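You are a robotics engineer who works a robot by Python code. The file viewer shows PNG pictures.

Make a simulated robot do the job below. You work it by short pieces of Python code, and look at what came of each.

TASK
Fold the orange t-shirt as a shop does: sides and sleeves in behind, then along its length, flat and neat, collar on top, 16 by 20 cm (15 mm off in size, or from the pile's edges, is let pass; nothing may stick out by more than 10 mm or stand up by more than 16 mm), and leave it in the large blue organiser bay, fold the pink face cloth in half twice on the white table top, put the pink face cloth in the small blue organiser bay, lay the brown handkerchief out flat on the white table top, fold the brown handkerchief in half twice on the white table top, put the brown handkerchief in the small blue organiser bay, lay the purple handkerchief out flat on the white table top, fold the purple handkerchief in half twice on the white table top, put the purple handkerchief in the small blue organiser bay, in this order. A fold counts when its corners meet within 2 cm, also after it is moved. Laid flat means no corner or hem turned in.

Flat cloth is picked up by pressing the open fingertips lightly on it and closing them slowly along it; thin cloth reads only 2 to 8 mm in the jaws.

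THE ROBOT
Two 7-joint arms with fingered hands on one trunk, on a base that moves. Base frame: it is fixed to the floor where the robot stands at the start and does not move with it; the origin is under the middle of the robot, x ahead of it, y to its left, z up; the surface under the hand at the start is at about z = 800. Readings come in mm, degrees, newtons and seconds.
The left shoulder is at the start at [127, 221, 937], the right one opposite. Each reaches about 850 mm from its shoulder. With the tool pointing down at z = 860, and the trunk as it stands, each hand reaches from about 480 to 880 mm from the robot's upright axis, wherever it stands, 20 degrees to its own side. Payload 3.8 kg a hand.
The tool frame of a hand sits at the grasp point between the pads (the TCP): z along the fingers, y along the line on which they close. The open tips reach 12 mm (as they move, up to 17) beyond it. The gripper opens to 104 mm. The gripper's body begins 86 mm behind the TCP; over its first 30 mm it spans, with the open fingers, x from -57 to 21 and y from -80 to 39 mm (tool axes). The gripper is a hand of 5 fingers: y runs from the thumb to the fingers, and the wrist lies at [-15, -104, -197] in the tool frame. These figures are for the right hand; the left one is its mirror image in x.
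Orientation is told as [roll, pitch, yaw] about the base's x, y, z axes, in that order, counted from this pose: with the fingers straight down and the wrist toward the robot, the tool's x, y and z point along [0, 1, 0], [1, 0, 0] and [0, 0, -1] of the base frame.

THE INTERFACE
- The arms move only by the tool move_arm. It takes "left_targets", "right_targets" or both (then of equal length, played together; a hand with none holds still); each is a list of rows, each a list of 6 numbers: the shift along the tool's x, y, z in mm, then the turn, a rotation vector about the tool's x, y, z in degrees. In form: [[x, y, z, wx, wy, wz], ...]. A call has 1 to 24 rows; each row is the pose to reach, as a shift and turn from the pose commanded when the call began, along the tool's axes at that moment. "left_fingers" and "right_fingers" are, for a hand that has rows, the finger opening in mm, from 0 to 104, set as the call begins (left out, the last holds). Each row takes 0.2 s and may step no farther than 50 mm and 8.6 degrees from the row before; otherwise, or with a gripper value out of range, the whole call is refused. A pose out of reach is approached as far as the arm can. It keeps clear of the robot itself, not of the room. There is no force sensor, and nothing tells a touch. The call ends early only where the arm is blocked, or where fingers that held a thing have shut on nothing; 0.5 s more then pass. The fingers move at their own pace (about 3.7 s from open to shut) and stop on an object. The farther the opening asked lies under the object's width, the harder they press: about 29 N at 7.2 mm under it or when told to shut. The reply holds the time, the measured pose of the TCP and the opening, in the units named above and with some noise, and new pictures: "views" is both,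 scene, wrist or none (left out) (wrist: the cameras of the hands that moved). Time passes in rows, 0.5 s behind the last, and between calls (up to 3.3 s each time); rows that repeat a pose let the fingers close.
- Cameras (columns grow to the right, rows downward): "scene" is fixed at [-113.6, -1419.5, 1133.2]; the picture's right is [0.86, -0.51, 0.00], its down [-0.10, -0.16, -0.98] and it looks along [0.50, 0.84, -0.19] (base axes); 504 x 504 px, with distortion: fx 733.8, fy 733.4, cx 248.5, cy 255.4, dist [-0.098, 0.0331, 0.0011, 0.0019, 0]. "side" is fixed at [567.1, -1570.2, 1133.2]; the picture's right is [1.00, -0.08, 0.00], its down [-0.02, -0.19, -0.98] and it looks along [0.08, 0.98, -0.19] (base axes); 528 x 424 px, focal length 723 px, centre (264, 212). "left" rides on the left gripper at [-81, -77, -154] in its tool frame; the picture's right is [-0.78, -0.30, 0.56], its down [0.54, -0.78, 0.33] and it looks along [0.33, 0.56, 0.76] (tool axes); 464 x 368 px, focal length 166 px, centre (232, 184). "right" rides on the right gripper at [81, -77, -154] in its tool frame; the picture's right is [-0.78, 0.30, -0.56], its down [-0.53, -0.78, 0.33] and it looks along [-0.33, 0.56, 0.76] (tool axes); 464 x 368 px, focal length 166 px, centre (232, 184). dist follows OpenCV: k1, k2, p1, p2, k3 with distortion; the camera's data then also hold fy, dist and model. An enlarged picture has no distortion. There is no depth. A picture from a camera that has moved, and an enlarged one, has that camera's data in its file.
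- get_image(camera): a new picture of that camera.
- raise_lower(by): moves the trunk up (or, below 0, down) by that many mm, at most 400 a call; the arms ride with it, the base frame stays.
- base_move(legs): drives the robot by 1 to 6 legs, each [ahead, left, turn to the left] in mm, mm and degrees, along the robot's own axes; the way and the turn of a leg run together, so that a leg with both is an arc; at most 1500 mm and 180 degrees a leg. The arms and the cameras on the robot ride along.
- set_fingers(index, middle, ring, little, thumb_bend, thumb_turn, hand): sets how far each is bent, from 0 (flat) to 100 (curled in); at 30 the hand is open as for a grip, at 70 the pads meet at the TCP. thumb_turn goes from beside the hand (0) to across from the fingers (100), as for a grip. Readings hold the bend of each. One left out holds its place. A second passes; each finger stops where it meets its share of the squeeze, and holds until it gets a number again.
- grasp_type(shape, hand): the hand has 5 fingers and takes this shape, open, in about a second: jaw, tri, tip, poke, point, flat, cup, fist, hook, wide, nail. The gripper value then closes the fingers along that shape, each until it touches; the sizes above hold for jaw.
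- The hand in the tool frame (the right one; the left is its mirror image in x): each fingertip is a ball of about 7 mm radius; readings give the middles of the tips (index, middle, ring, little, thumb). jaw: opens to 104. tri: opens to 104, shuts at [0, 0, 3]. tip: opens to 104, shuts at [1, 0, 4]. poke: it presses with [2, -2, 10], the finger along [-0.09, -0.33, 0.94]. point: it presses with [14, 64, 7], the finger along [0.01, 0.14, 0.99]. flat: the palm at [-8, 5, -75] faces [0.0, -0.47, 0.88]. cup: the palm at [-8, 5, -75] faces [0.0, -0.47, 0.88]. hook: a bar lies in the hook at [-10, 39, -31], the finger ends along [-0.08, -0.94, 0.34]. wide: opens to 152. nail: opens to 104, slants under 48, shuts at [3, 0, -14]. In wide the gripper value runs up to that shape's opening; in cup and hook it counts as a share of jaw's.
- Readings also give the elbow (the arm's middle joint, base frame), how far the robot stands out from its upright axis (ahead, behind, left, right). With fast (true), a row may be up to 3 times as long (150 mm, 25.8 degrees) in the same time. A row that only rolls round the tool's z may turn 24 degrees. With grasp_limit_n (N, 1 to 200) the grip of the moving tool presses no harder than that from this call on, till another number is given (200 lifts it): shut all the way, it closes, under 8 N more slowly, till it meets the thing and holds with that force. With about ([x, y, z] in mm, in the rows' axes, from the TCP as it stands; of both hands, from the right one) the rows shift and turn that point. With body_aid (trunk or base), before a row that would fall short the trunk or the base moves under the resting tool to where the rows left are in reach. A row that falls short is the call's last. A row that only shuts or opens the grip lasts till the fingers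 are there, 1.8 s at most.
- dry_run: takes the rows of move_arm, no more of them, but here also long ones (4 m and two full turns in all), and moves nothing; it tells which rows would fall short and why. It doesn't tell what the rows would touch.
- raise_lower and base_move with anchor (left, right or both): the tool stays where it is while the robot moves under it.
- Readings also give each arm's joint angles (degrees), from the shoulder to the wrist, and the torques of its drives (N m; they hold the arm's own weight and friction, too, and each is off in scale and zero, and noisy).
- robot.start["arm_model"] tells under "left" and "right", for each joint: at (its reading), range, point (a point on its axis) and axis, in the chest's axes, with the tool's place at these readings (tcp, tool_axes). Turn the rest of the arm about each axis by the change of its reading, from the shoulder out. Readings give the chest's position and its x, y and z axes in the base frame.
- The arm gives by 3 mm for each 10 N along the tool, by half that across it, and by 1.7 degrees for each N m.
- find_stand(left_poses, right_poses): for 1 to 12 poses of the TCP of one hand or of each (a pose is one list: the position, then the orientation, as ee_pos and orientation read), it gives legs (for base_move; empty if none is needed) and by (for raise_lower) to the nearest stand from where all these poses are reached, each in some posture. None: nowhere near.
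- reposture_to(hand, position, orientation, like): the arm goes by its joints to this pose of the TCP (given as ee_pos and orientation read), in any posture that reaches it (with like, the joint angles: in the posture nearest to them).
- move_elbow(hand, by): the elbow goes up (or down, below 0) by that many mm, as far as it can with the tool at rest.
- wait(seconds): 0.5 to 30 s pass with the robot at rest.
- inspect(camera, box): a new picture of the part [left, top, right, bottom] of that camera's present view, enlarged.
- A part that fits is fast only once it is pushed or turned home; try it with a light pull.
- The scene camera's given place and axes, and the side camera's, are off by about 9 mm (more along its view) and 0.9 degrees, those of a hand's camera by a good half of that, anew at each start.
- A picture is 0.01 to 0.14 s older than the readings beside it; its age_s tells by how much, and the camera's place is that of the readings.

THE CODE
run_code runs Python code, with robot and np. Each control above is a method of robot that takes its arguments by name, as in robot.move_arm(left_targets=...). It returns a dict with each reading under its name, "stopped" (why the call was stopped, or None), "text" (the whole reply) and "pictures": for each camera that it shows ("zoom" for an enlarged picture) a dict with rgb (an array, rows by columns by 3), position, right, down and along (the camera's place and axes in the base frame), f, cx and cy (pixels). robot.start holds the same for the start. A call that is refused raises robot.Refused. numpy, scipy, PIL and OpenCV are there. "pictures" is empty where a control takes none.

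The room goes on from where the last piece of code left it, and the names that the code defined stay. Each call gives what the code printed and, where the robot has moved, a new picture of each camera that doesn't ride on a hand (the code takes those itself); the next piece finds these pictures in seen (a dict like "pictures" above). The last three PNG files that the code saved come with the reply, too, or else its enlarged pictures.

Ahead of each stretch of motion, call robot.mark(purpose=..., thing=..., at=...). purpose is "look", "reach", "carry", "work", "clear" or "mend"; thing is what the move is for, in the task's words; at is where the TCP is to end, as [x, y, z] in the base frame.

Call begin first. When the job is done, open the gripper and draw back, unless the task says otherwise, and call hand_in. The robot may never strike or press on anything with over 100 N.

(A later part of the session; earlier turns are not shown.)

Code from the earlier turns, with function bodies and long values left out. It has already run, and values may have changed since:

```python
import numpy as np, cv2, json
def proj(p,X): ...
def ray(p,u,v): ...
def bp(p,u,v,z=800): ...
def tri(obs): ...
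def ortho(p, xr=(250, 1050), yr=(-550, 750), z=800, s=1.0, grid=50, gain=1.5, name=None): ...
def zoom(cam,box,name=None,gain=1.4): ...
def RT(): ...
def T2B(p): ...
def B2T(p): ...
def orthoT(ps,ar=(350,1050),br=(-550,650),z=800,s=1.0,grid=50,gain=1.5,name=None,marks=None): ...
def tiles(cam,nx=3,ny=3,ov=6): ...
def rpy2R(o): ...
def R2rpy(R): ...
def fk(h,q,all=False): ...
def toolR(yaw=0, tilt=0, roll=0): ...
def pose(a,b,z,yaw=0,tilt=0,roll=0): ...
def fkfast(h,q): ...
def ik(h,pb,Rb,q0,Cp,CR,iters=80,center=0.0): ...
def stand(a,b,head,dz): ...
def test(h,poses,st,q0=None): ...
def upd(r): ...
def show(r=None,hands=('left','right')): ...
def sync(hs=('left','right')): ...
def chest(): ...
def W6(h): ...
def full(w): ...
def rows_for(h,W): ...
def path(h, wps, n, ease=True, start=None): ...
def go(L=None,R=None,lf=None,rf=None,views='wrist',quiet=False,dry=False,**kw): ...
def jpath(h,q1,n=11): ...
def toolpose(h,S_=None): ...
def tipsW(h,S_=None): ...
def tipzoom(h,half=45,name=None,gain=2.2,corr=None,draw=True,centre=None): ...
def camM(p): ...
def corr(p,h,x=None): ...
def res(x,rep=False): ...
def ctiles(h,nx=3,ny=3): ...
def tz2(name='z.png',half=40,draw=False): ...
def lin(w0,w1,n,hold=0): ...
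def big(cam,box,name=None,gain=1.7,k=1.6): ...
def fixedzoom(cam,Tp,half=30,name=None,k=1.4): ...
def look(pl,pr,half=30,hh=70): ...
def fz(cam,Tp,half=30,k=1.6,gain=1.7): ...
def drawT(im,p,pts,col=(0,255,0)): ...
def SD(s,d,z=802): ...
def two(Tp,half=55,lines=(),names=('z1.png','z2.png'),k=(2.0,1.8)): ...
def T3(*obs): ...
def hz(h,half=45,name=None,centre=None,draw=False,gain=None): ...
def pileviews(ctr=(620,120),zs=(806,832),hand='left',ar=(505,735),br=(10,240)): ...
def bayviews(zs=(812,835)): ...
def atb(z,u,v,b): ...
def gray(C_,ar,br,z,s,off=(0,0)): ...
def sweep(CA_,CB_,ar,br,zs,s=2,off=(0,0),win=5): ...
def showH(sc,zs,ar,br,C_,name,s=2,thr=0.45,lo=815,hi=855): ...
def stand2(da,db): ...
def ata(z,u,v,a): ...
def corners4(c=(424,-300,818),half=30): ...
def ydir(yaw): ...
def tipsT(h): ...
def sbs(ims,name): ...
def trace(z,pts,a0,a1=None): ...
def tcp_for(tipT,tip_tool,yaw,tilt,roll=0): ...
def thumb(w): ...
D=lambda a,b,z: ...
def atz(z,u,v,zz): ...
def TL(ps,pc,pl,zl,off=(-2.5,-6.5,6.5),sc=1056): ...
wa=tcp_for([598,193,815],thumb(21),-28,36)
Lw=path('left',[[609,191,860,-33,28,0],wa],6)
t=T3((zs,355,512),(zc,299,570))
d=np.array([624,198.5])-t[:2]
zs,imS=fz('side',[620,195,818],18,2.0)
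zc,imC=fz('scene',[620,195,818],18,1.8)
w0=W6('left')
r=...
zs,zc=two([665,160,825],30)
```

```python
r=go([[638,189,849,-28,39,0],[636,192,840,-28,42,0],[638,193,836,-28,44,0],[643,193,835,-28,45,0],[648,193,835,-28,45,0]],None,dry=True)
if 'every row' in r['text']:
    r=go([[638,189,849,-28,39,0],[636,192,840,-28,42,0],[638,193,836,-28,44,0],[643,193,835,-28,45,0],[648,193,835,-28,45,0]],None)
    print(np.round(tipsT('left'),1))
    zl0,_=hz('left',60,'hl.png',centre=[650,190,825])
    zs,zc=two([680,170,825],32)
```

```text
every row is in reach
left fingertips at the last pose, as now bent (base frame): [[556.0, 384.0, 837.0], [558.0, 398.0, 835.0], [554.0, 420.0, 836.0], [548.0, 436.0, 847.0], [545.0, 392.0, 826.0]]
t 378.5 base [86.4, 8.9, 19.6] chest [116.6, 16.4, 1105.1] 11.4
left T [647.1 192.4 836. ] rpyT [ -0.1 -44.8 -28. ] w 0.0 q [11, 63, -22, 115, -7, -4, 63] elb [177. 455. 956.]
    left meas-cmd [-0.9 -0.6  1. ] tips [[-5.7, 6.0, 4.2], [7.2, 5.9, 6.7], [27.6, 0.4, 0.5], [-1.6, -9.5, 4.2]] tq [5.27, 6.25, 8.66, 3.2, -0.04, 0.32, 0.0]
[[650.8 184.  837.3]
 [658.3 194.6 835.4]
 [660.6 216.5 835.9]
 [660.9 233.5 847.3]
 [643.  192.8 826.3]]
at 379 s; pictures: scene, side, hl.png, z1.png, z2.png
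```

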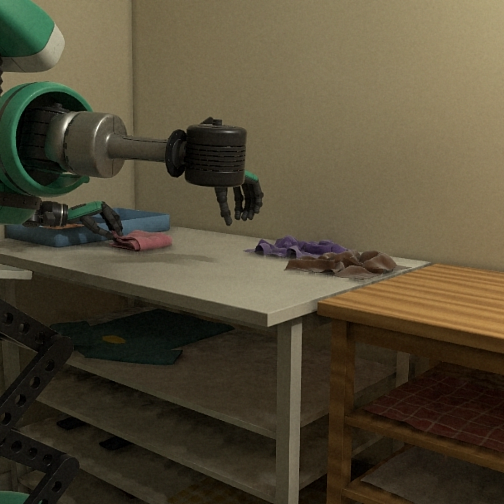

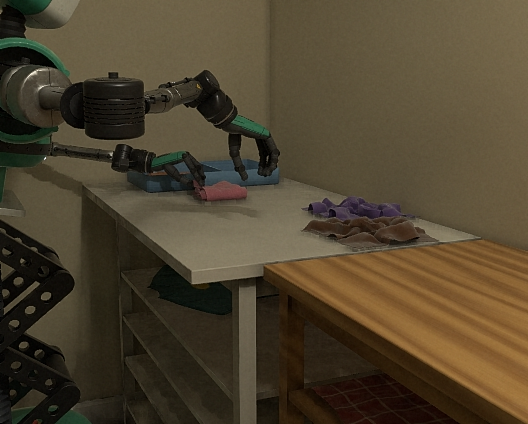

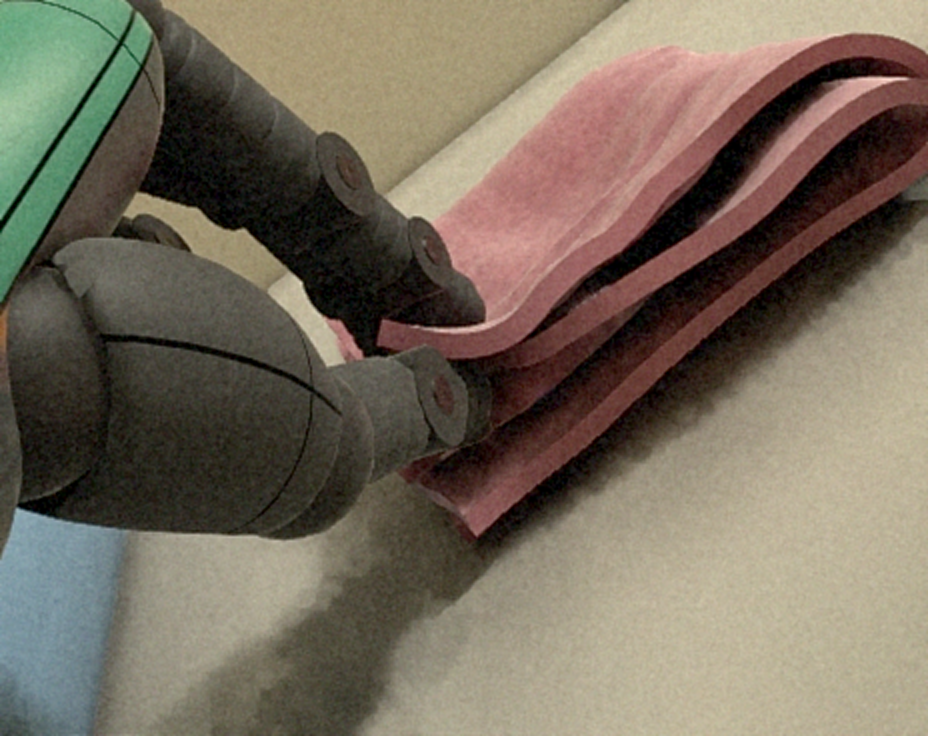

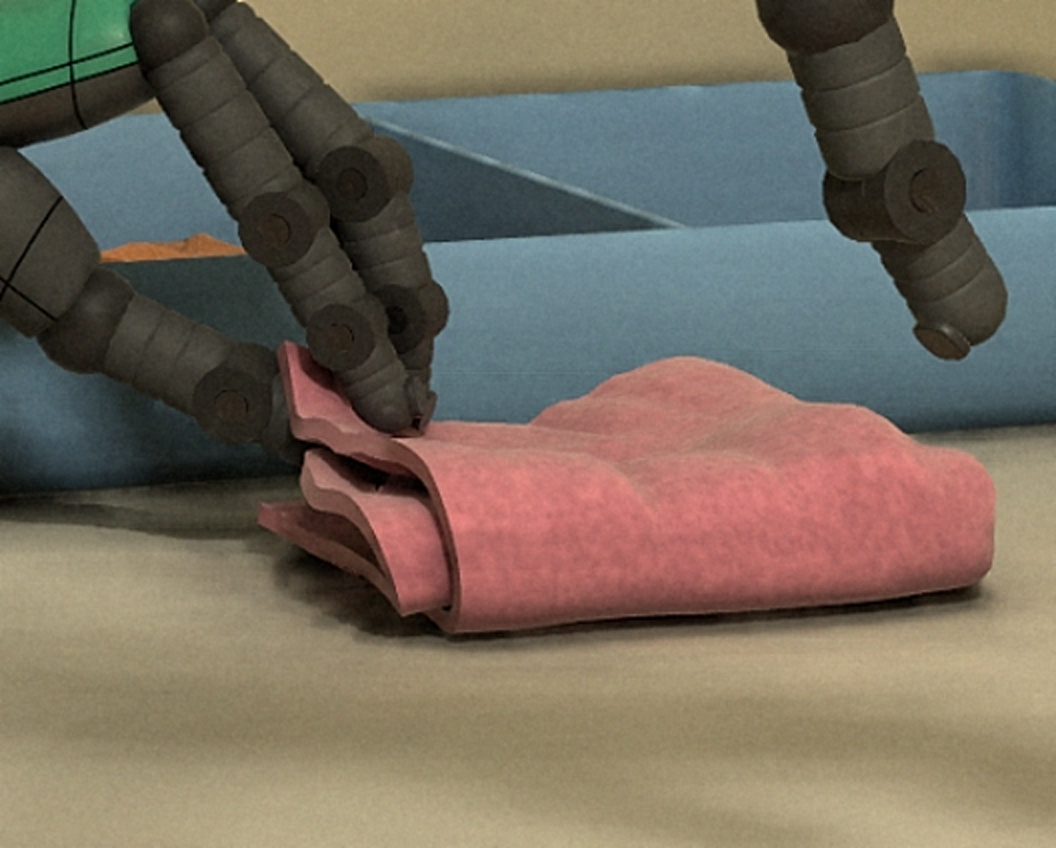

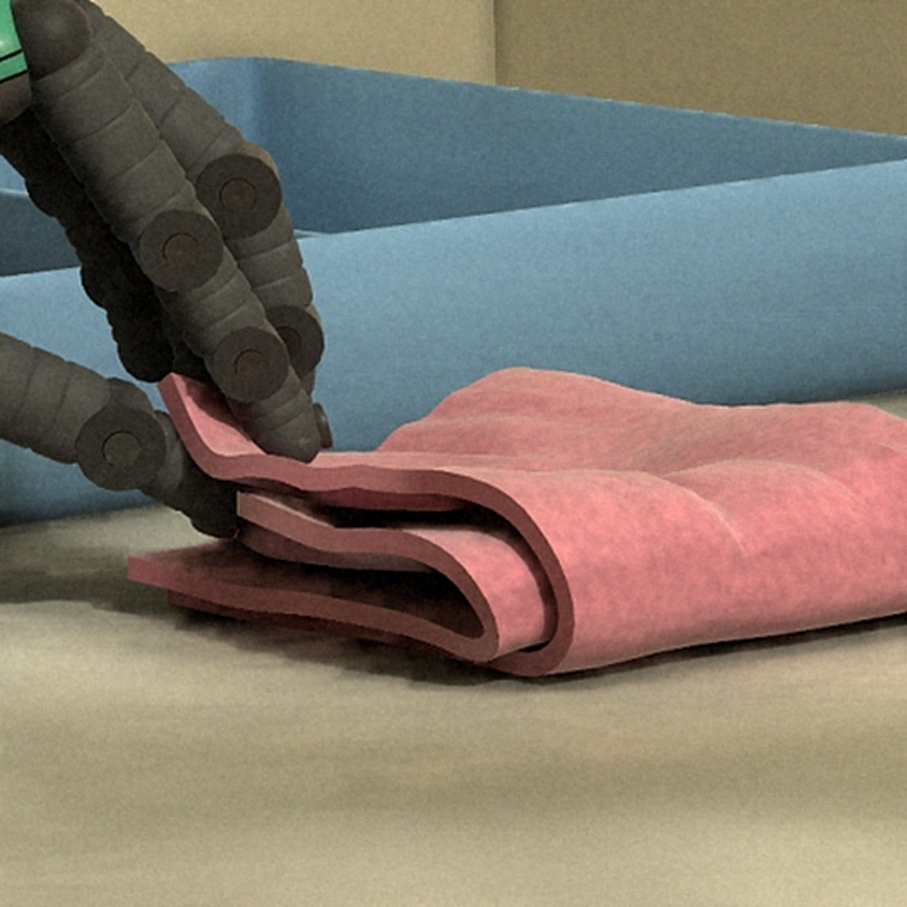

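```python
print('C4');T3((zs,282,348),(zc,166,380))
print('top edge at bend');T3((zs,297,425),(zc,215,466))
print('inner bend');T3((zs,304,468),(zc,241,503))
print('C1');T3((zs,259,516),(zc,129,570))
print('C2',trace(zc,[(168,598)],642.5))
print('far hump');T3((zs,682,357),(zc,520,368))
print('outer');T3((zs,456,570),(zc,566,610))
print('inner');T3((zs,392,590),(zc,490,625))
```

```text
C4
[636.5 202.4 840.7] [array([-0.4, -1.1]), array([0.8, 0.9])]
top edge at bend
[633.8 185.6 826.8] [array([-0.4,  0.1]), array([ 0.7, -0.4])]
inner bend
[632.1 176.2 820.3] [array([-0.3, -4.2]), array([1. , 4.4])]
C1
[633.6 211.4 804.1] [array([-0.4, -0.8]), array([0.8, 0.5])]
C2 [[642.5 211.3 797.8   0. ]]
far hump
[726.8 207.5 832.3] [array([-0.4, -0.5]), array([0.8, 0.2])]
outer
[634.2  88.4 811.5] [array([-0.5,  1.4]), array([ 0.7, -1.9])]
inner
[623.8  97.1 808. ] [array([-0.3, -4.1]), array([1. , 4.2])]
at 379 s; pictures: none, as the robot has not moved
```

```python
robot.mark(purpose='clear',thing='pink face cloth',at=list(map(float,T2B([618,195,880]))))
ty=np.r_[B2T(toolR(-28,45,0)@np.array([0,1.,0])),0,0,0]
w1=np.array([650,193,834.5,-28,45,0])
Lw=[w1+ty*2,w1+ty*5,w1+ty*8,w1+ty*11,w1+ty*13,w1+ty*13+D(-6,4,0),w1+ty*13+D(-15,9,0),w1+ty*13+D(-27,14,1)]
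Lw+=list(path('left',[[618,200,860,-24,35,0],[618,185,882,-16,22,0]],4,start=Lw[-1],ease=False))
r=go(Lw,None,dry=True)
if 'every row' in r['text']:
    r=go(Lw,None,lf=28)
    zl0,_=hz('left',36,'hl.png',centre=[635,200,818])
    zs,imS=fz('side',[635,200,815],16,2.0); zc,imC=fz('scene',[635,200,815],16,1.8); sbs([imS,imC],'z0.png')
    tl=ctiles('left'); orthoT(tl,(590,790),(50,250),828,4.0,10,1.8,'oL.png')
```

```text
every row is in reach
left fingertips at the last pose, as now bent (base frame): [[531.0, 370.0, 881.0], [531.0, 383.0, 880.0], [522.0, 403.0, 883.0], [518.0, 418.0, 896.0], [516.0, 374.0, 875.0]]
t 381.4 base [86.4, 8.9, 19.6] chest [116.7, 16.2, 1105.2] 11.4
left T [617.  184.4 883.1] rpyT [  0.1 -21.8 -15.9] w 27.4 q [41, 73, -40, 130, 33, -46, 49] elb [ 220.  474. 1020.]
    left meas-cmd [-1.  -0.6  1.1] tips [[-6.0, 21.0, 3.5], [10.7, 20.5, 3.5], [28.2, 21.1, 0.1], [-0.9, -22.1, 2.4]] tq [6.1, 4.88, 9.11, 1.55, -0.73, 0.52, -0.04]
at 381 s; pictures: scene, side, hl.png, z0.png, oL.png
```

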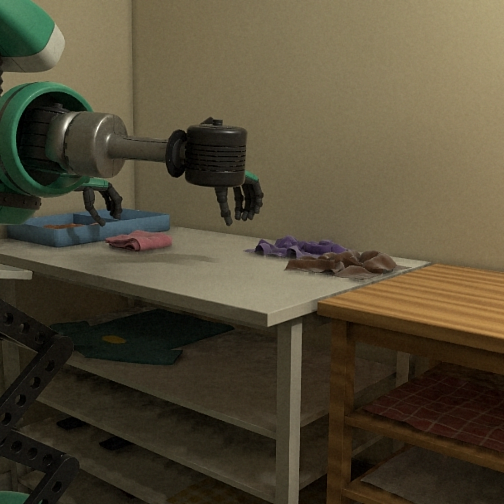

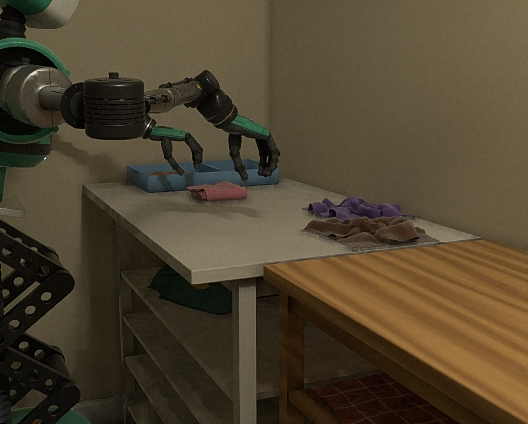

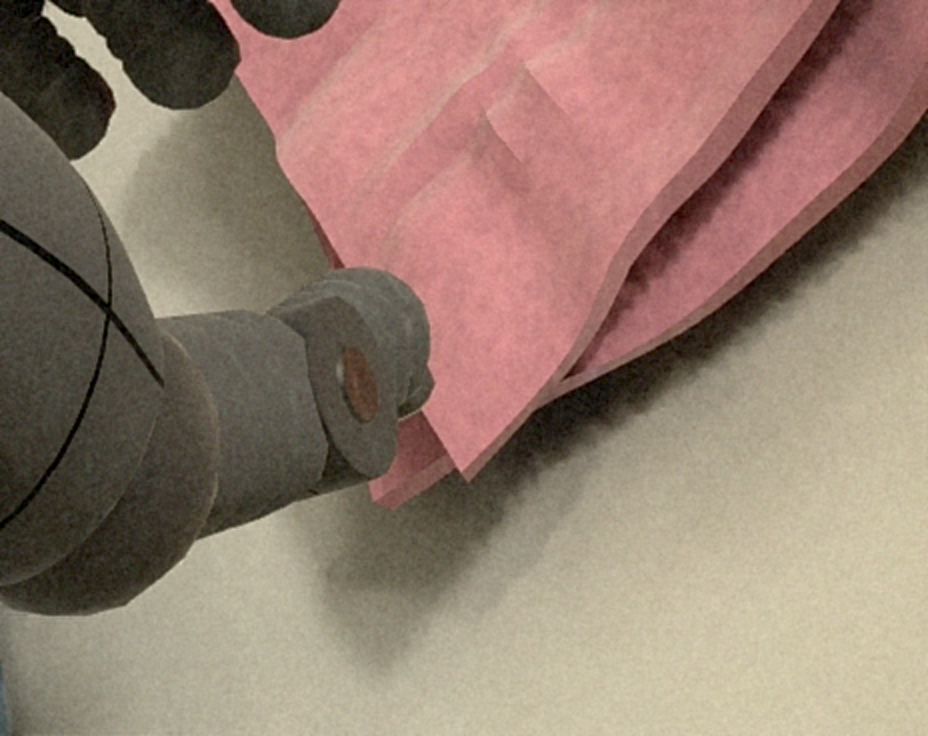

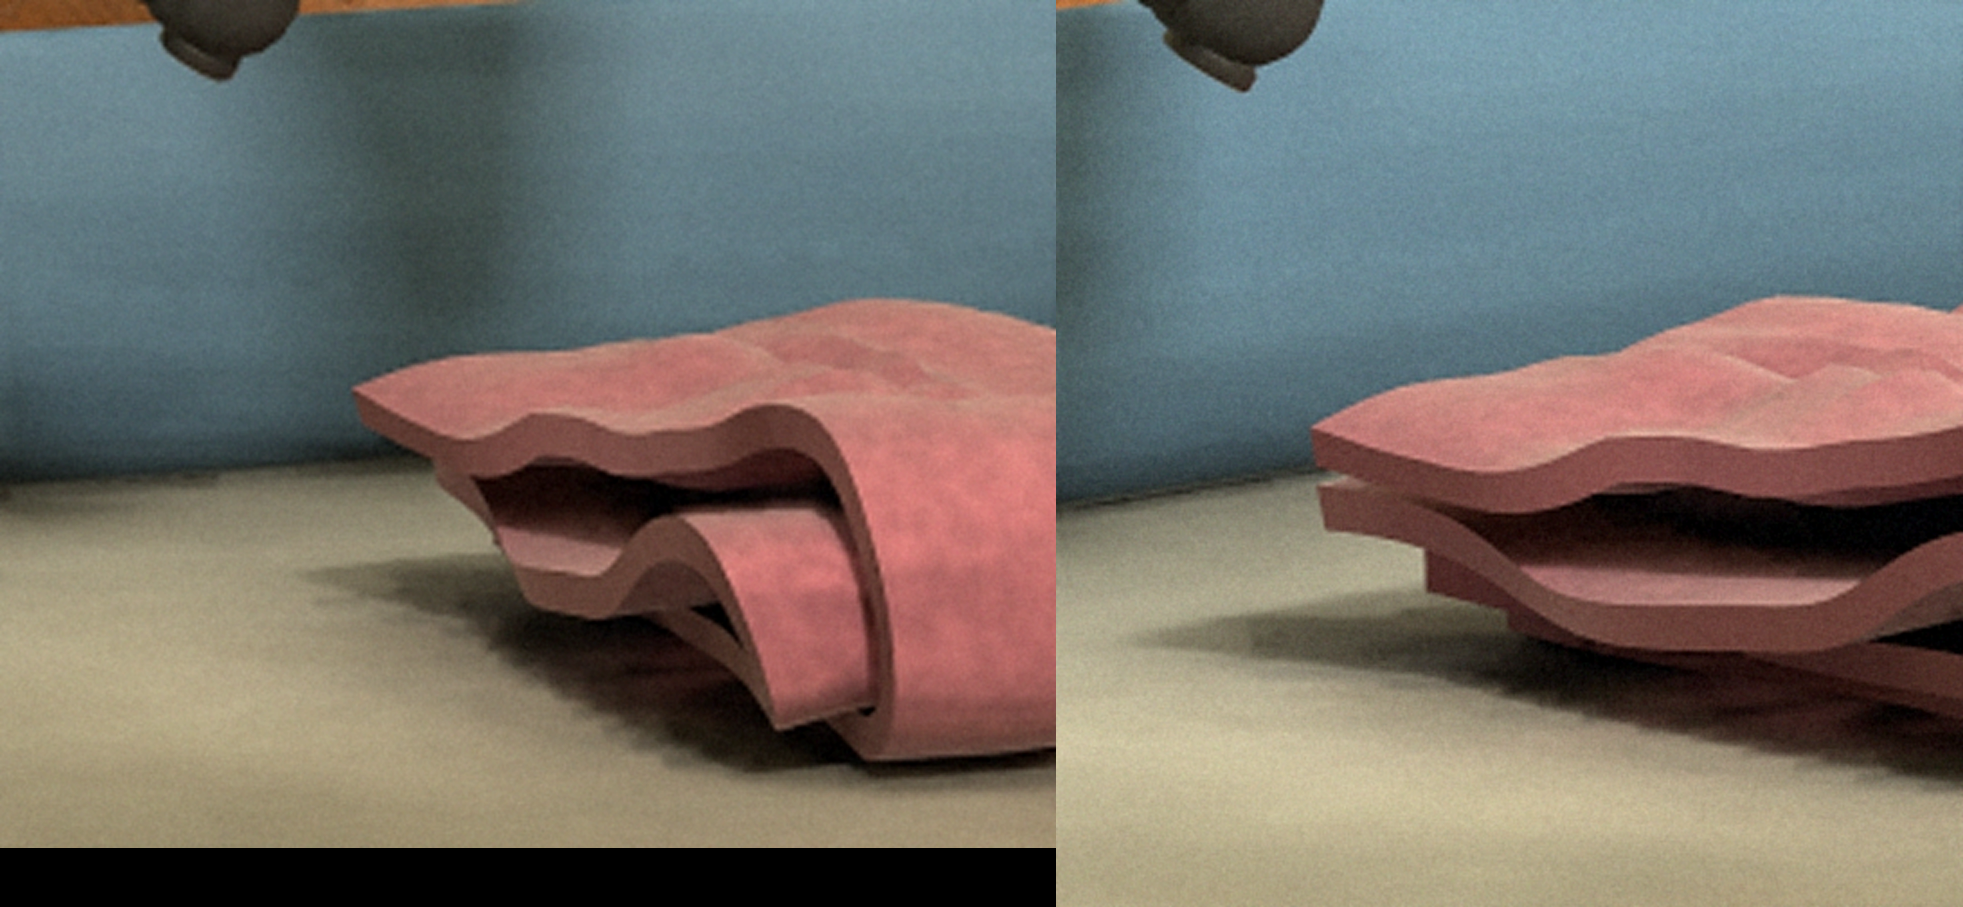

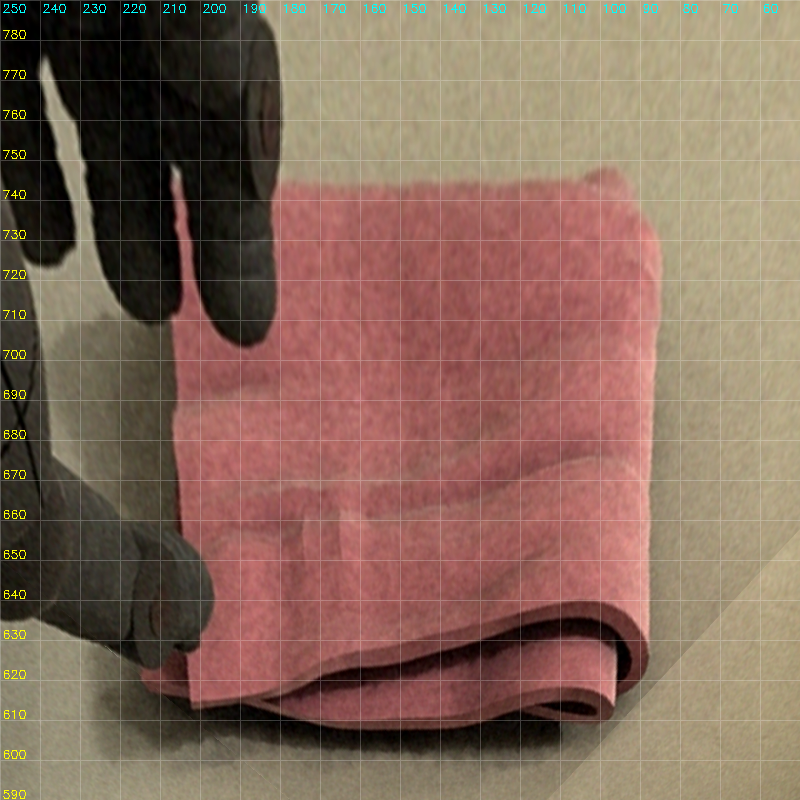

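```python
print('C4');c4=TL((356,402),(1314,447),(467,474),zl0,off=(-2,-5,6.5))
print('C3');c3=TL(None,(1321,508),(383,504),zl0,off=(-2,-5,6.5))
print('C1',trace(zc,[(1425-1056,570)],633.6),'C2',trace(zc,[(1507-1056,620)],642.5))
zs,zc=two([720,170,825],28)
```

```text
C4
[618.  207.7 818.8] [array([-0.7,  1.6]), array([ 2.6, -3.2]), array([0.1, 0.6])]
C3
[631.4 224.1 809.1] [array([ 2.7, -0.8]), array([0.1, 0.4])]
C1 [[633.6 211.6 804.3   0. ]] C2 [[642.5 210.7 798.4   0. ]]
at 381 s; pictures: z1.png, z2.png
```

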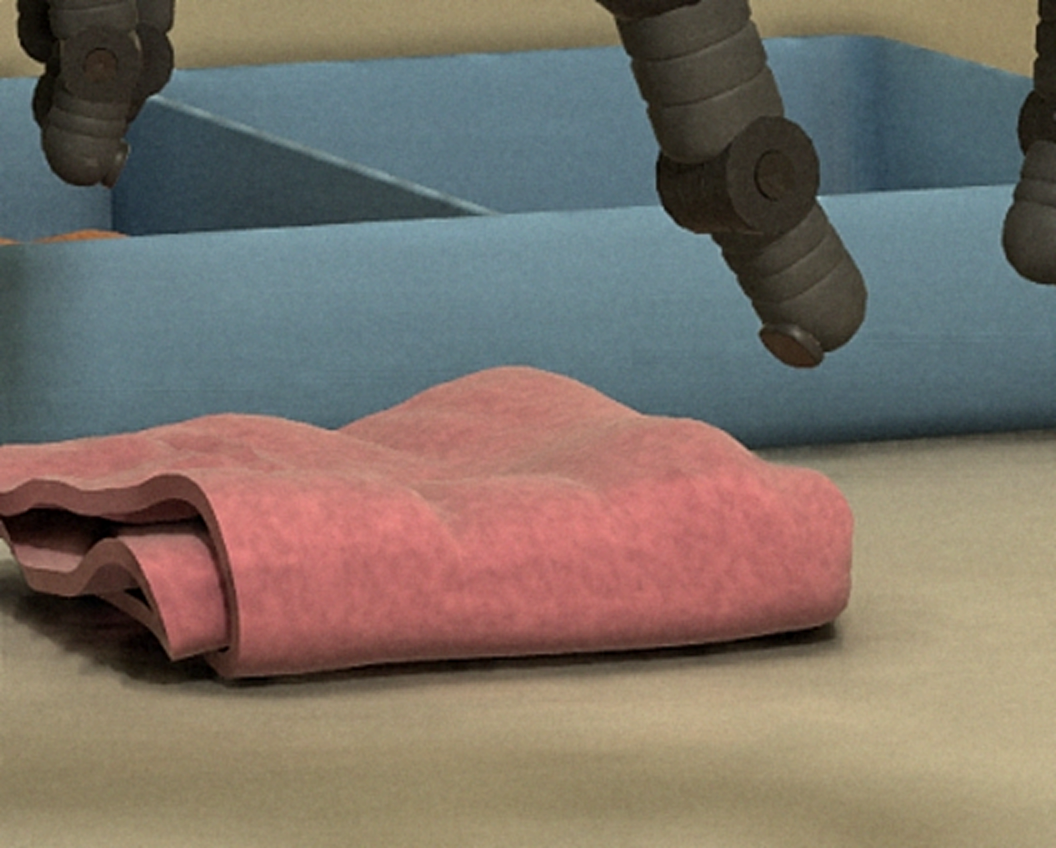

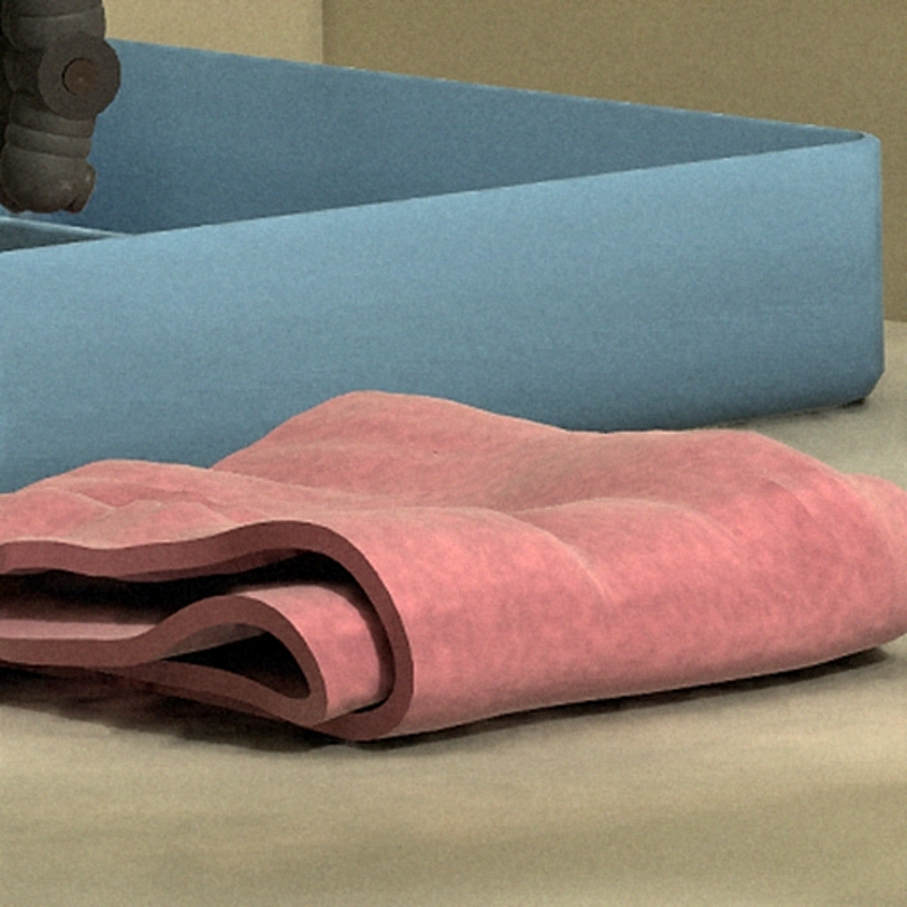

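```python
robot.mark(purpose='mend',thing='pink face cloth',at=list(map(float,T2B([722,180,842]))))
Lw=list(path('left',[[670,182,872,-8,4,0],[696,180,852,-4,-8,0]],7))+[[697,180,845,-4,-8,0],[700,180,842,-4,-8,0],[706,180,841.5,-4,-8,0],[712,180,841.5,-4,-8,0],[718,180,841.5,-4,-8,0],[722,180,841.5,-4,-8,0]]
r=go(Lw,None,dry=True)
if 'every row' in r['text']:
    r=go(Lw,None)
    zs,zc=two([685,180,825],30)
    zl0,_=hz('left',70,'hl.png',centre=[680,185,820])
```

```text
every row is in reach
left fingertips at the last pose, as now bent (base frame): [[645.0, 404.0, 836.0], [640.0, 420.0, 836.0], [636.0, 437.0, 840.0], [636.0, 451.0, 851.0], [602.0, 399.0, 843.0]]
t 384.2 base [86.4, 8.9, 19.5] chest [116.7, 16.3, 1105.2] 11.4
left T [721.3 179.3 842. ] rpyT [ 0.3  8.  -4.1] w 27.4 q [69, 37, -49, 86, 47, -80, 30] elb [368. 360. 980.]
    left meas-cmd [-0.7 -0.7  0.5] tips [[-6.0, 21.0, 3.5], [10.7, 20.5, 3.5], [28.2, 21.1, 0.1], [-0.9, -22.1, 2.4]] tq [10.8, 1.79, 8.65, 2.53, -0.57, 0.47, 0.06]
at 384 s; pictures: scene, side, z1.png, z2.png, hl.png
```

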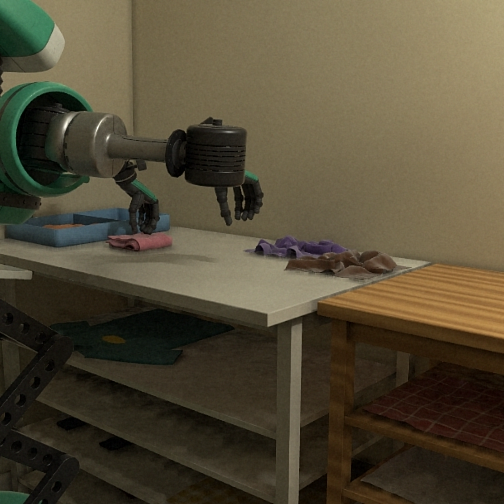

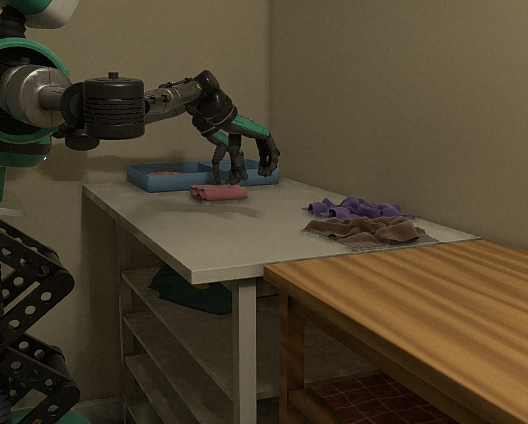

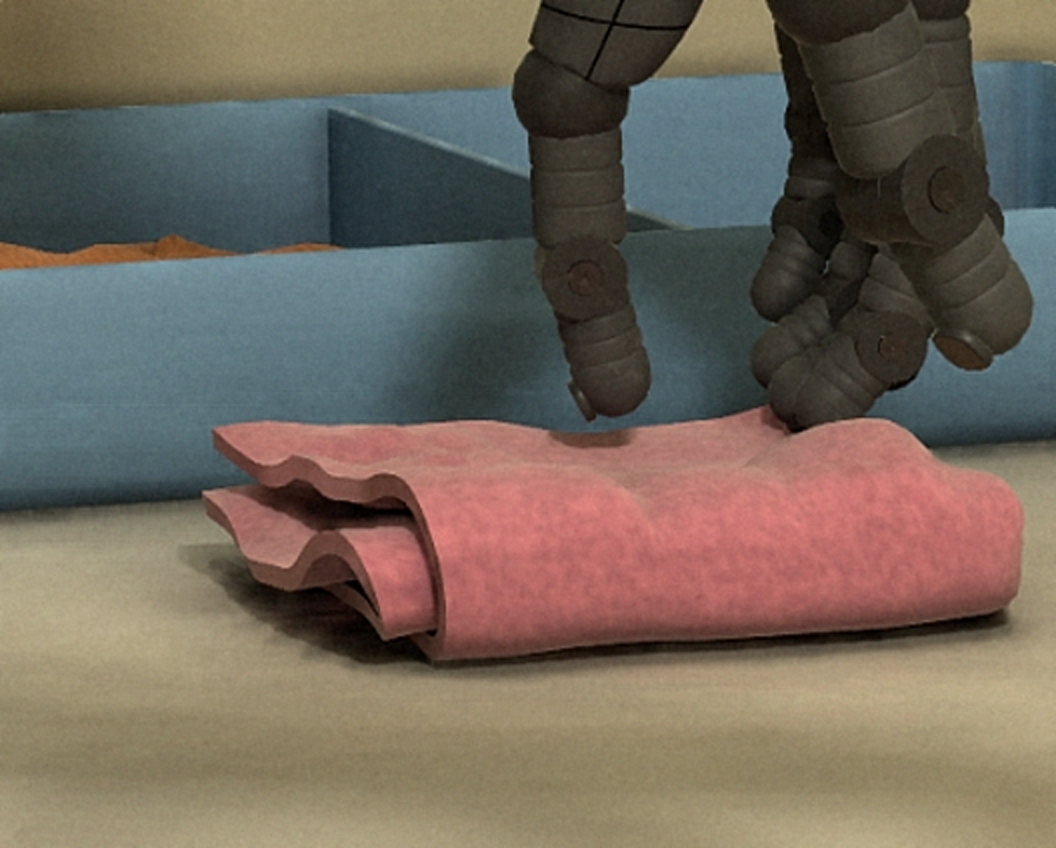

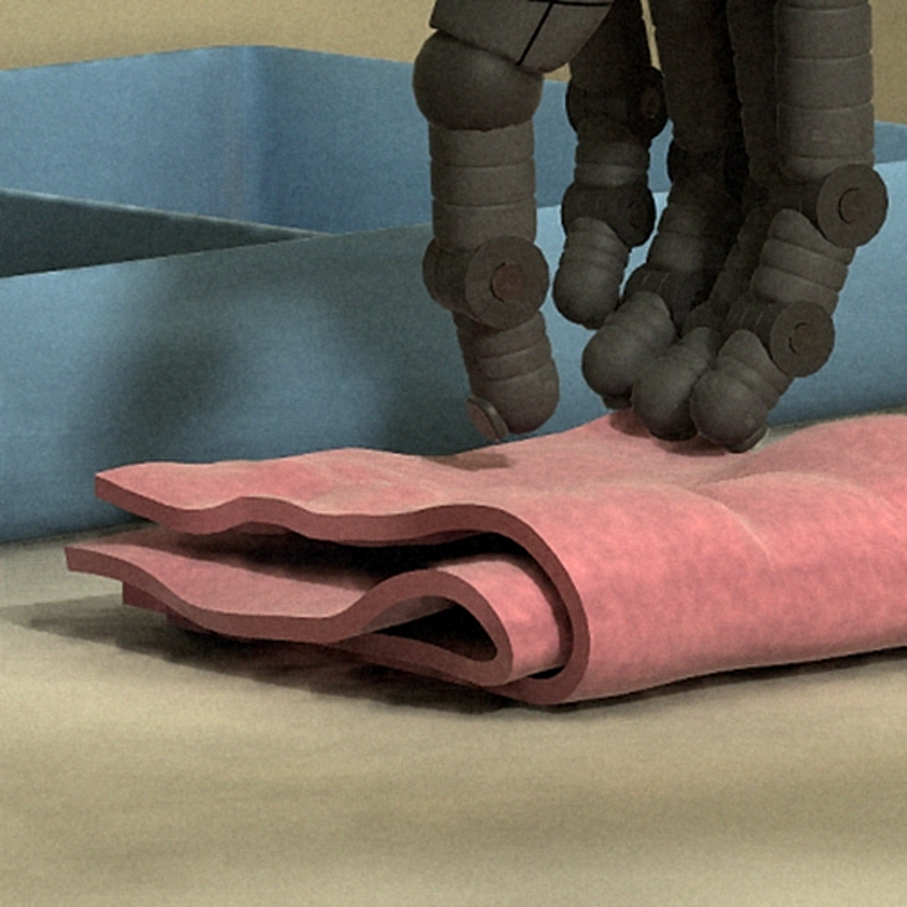

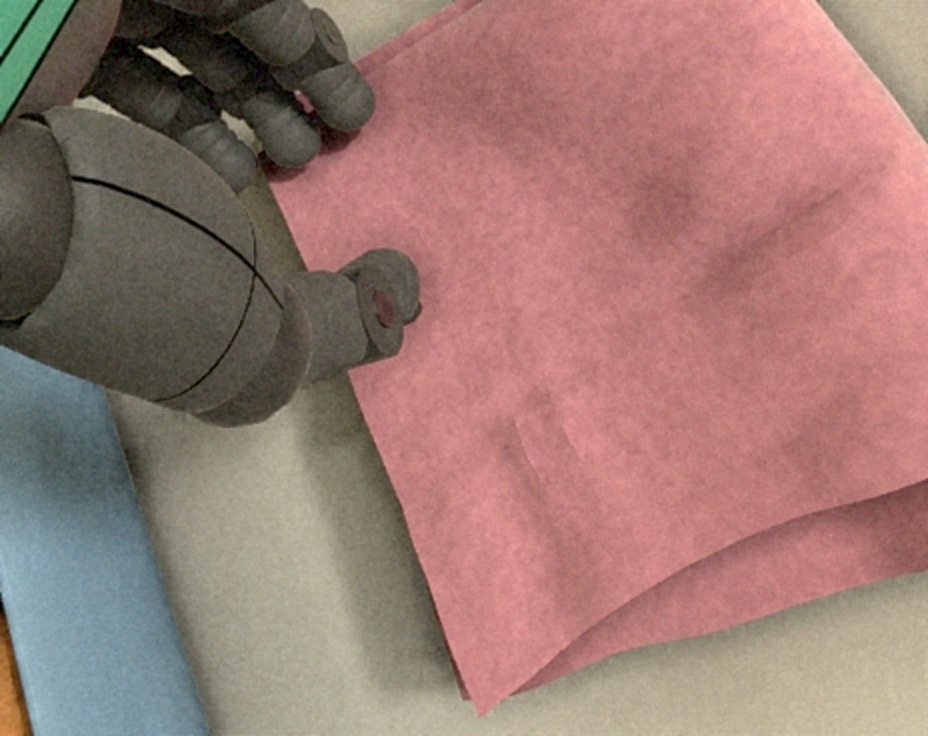

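```python
import itertools
def pairs(C):
    print('  '.join('%s-%s %.0f'%(p,q,np.linalg.norm((C[p]-C[q])[:2])) for p,q in itertools.combinations(C,2)))
c4=T3((zs,214,438),(zc,96,485)); c3=T3((zs,204,502),(zc,65,559))
c1=trace(zc,[(122,595)],633.6)[0,:3]; c2=trace(zc,[(166,620)],642.5)[0,:3]; print(c1,c2)
pairs(dict(c1=c1,c2=c2,c3=c3,c4=c4))
```

```text
[630.9 214.5 823.2] [array([-0.4, -0.3]), array([0.8, 0.1])]
[632.  225.2 808.8] [array([-0.5,  0.1]), array([ 0.8, -0.5])]
[633.6 211.7 803.6] [642.5 210.8 798.1]
c1-c2 9  c1-c3 14  c1-c4 4  c2-c3 18  c2-c4 12  c3-c4 11
at 384 s; pictures: none, as the robot has not moved
```

```python
robot.mark(purpose='reach',thing='pink face cloth',at=list(map(float,T2B([684,150,822]))))
Lw=[[725,180,841,-4,-8,0],[726,180,846,-4,-7,0],[724,179,856,-4,-5,0]]+list(path('left',[[705,165,868,-3,-2,0],[684,150,862,-2,0,0]],5,start=[724,179,856,-4,-5,0],ease=False))
r=go(Lw[:3],None,views=None,quiet=True)
r=go(Lw[3:],None,lf=46)
zs,zc=two([670,180,825],26)
tl=ctiles('left'); orthoT(tl,(590,790),(50,250),828,4.0,10,1.8,'oL.png')
```

```text
t 386.9 base [86.4, 8.9, 19.5] chest [117.0, 16.5, 1104.2] 11.5
left T [683.1 148.9 863.1] rpyT [ 0.2  0.1 -1.8] w 44.6 q [64, 42, -50, 104, 40, -81, 44] elb [346. 382. 973.]
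    left meas-cmd [-0.9 -1.1  1.1] tips [[-6.2, 30.6, 4.4], [10.9, 30.5, 4.0], [28.7, 31.3, 0.2], [-0.7, -30.9, 3.4]] tq [9.82, 1.41, 9.22, 2.15, -0.64, 0.38, -0.01]
at 387 s; pictures: scene, side, z1.png, z2.png, oL.png
```

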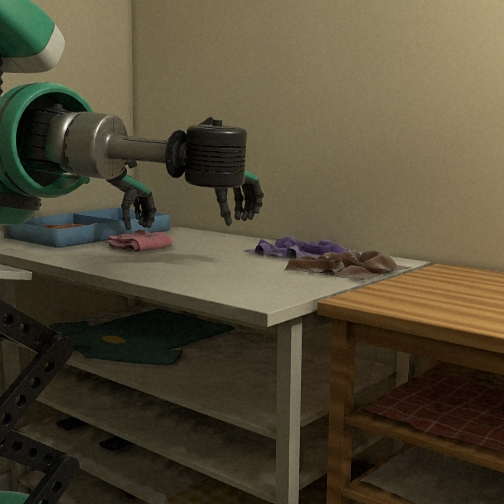

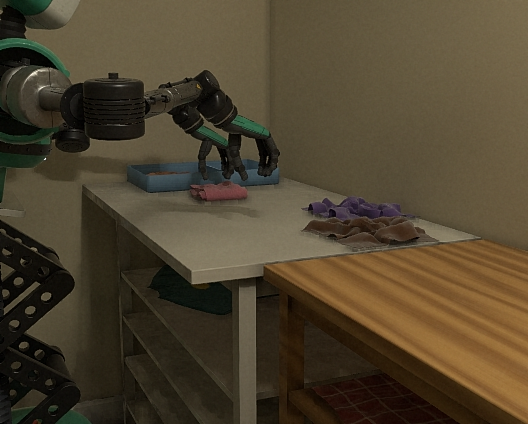

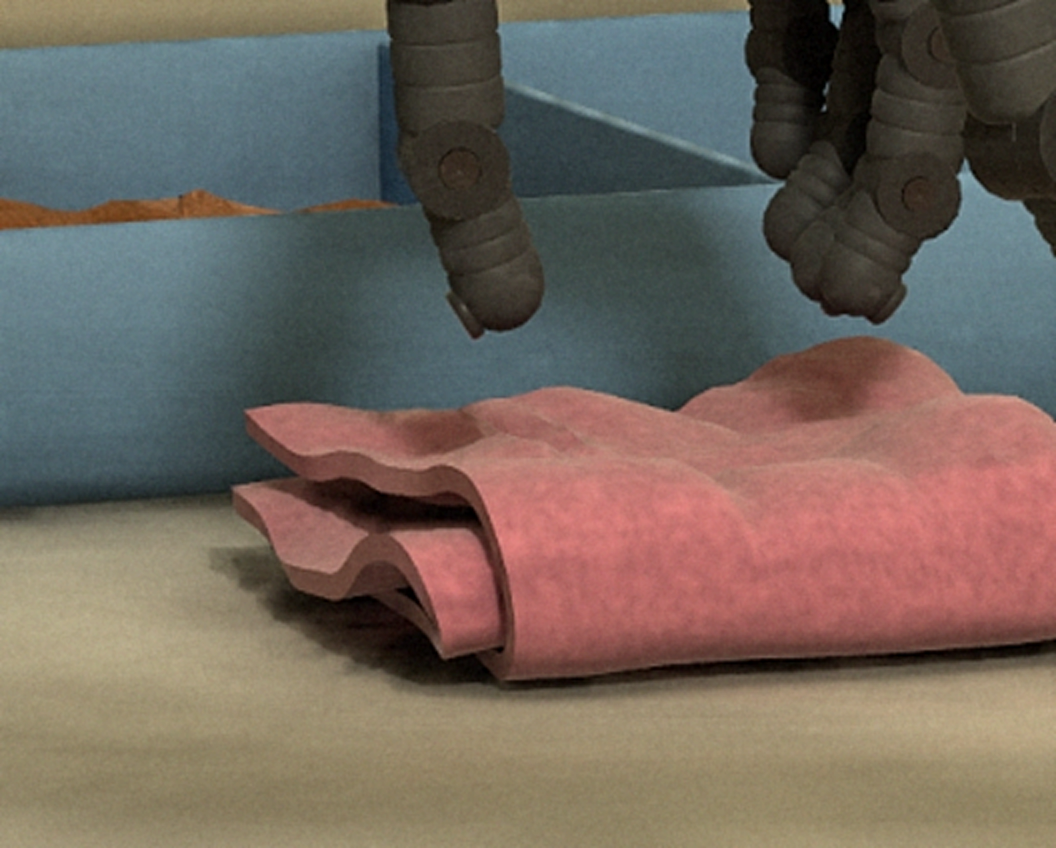

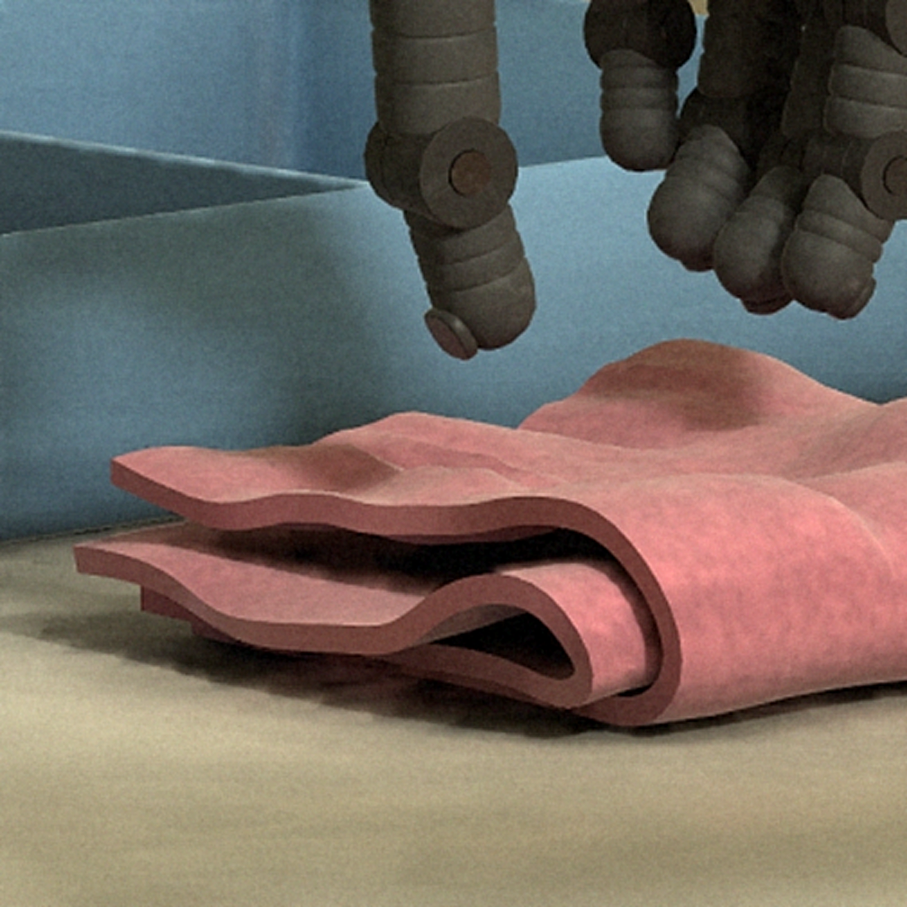

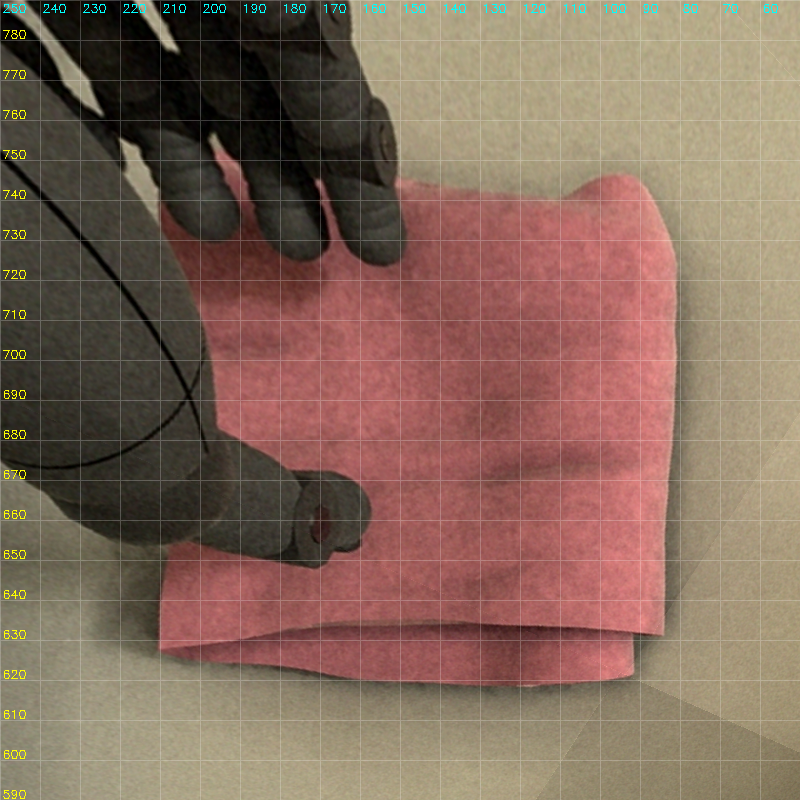

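```python
c4=T3((zs,247,420),(zc,112,472)); c3=T3((zs,233,498),(zc,76,559))
c1=trace(zc,[(141,600)],633.6)[0,:3]; c2=trace(zc,[(191,628)],642.5)[0,:3]; print(c1,c2)
pairs(dict(c1=c1,c2=c2,c3=c3,c4=c4))
robot.mark(purpose='reach',thing='pink face cloth',at=list(map(float,T2B([688,150,825]))))
r=go([[686,150,858,-2,0,0],[688,150,852,-2,0,0],[688,150,845,-2,0,0],[688,150,837,-2,0,0],[688,150,829,-2,0,0],[688,150,824.5,-2,0,0],[688,150,824.5,-2,0,0]],None,lf=61)
print(np.round(tipsT('left'),1))
zs,zc=two([680,160,820],28)
```

```text
[630.8 214.  823.7] [array([-0.5,  0.9]), array([ 0.9, -1.4])]
[631.1 223.8 809. ] [array([-0.5,  0.1]), array([ 0.9, -0.5])]
[633.6 211.6 803.7] [642.5 210.9 798.3]
c1-c2 9  c1-c3 12  c1-c4 4  c2-c3 17  c2-c4 12  c3-c4 10
t 388.5 base [86.4, 8.9, 19.6] chest [116.3, 16.4, 1104.3] 11.5
left T [687.4 149.1 827.4] rpyT [ 0.2  0.  -1.9] w 61.1 q [61, 42, -51, 102, 37, -77, 44] elb [340. 379. 960.]
    left meas-cmd [-0.6 -0.9  2.9] tips [[-6.0, 37.5, 3.8], [11.2, 36.5, 3.7], [27.9, 37.6, 0.6], [-0.2, -38.8, 2.7]] tq [7.54, 2.19, 6.69, 1.85, -0.29, 0.22, 0.01]
[[724.7 141.9 823.6]
 [724.3 159.1 823.7]
 [725.9 175.8 826.9]
 [729.1 190.8 839. ]
 [648.6 150.2 824.7]]
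at 388 s; pictures: scene, side, z1.png, z2.png
```

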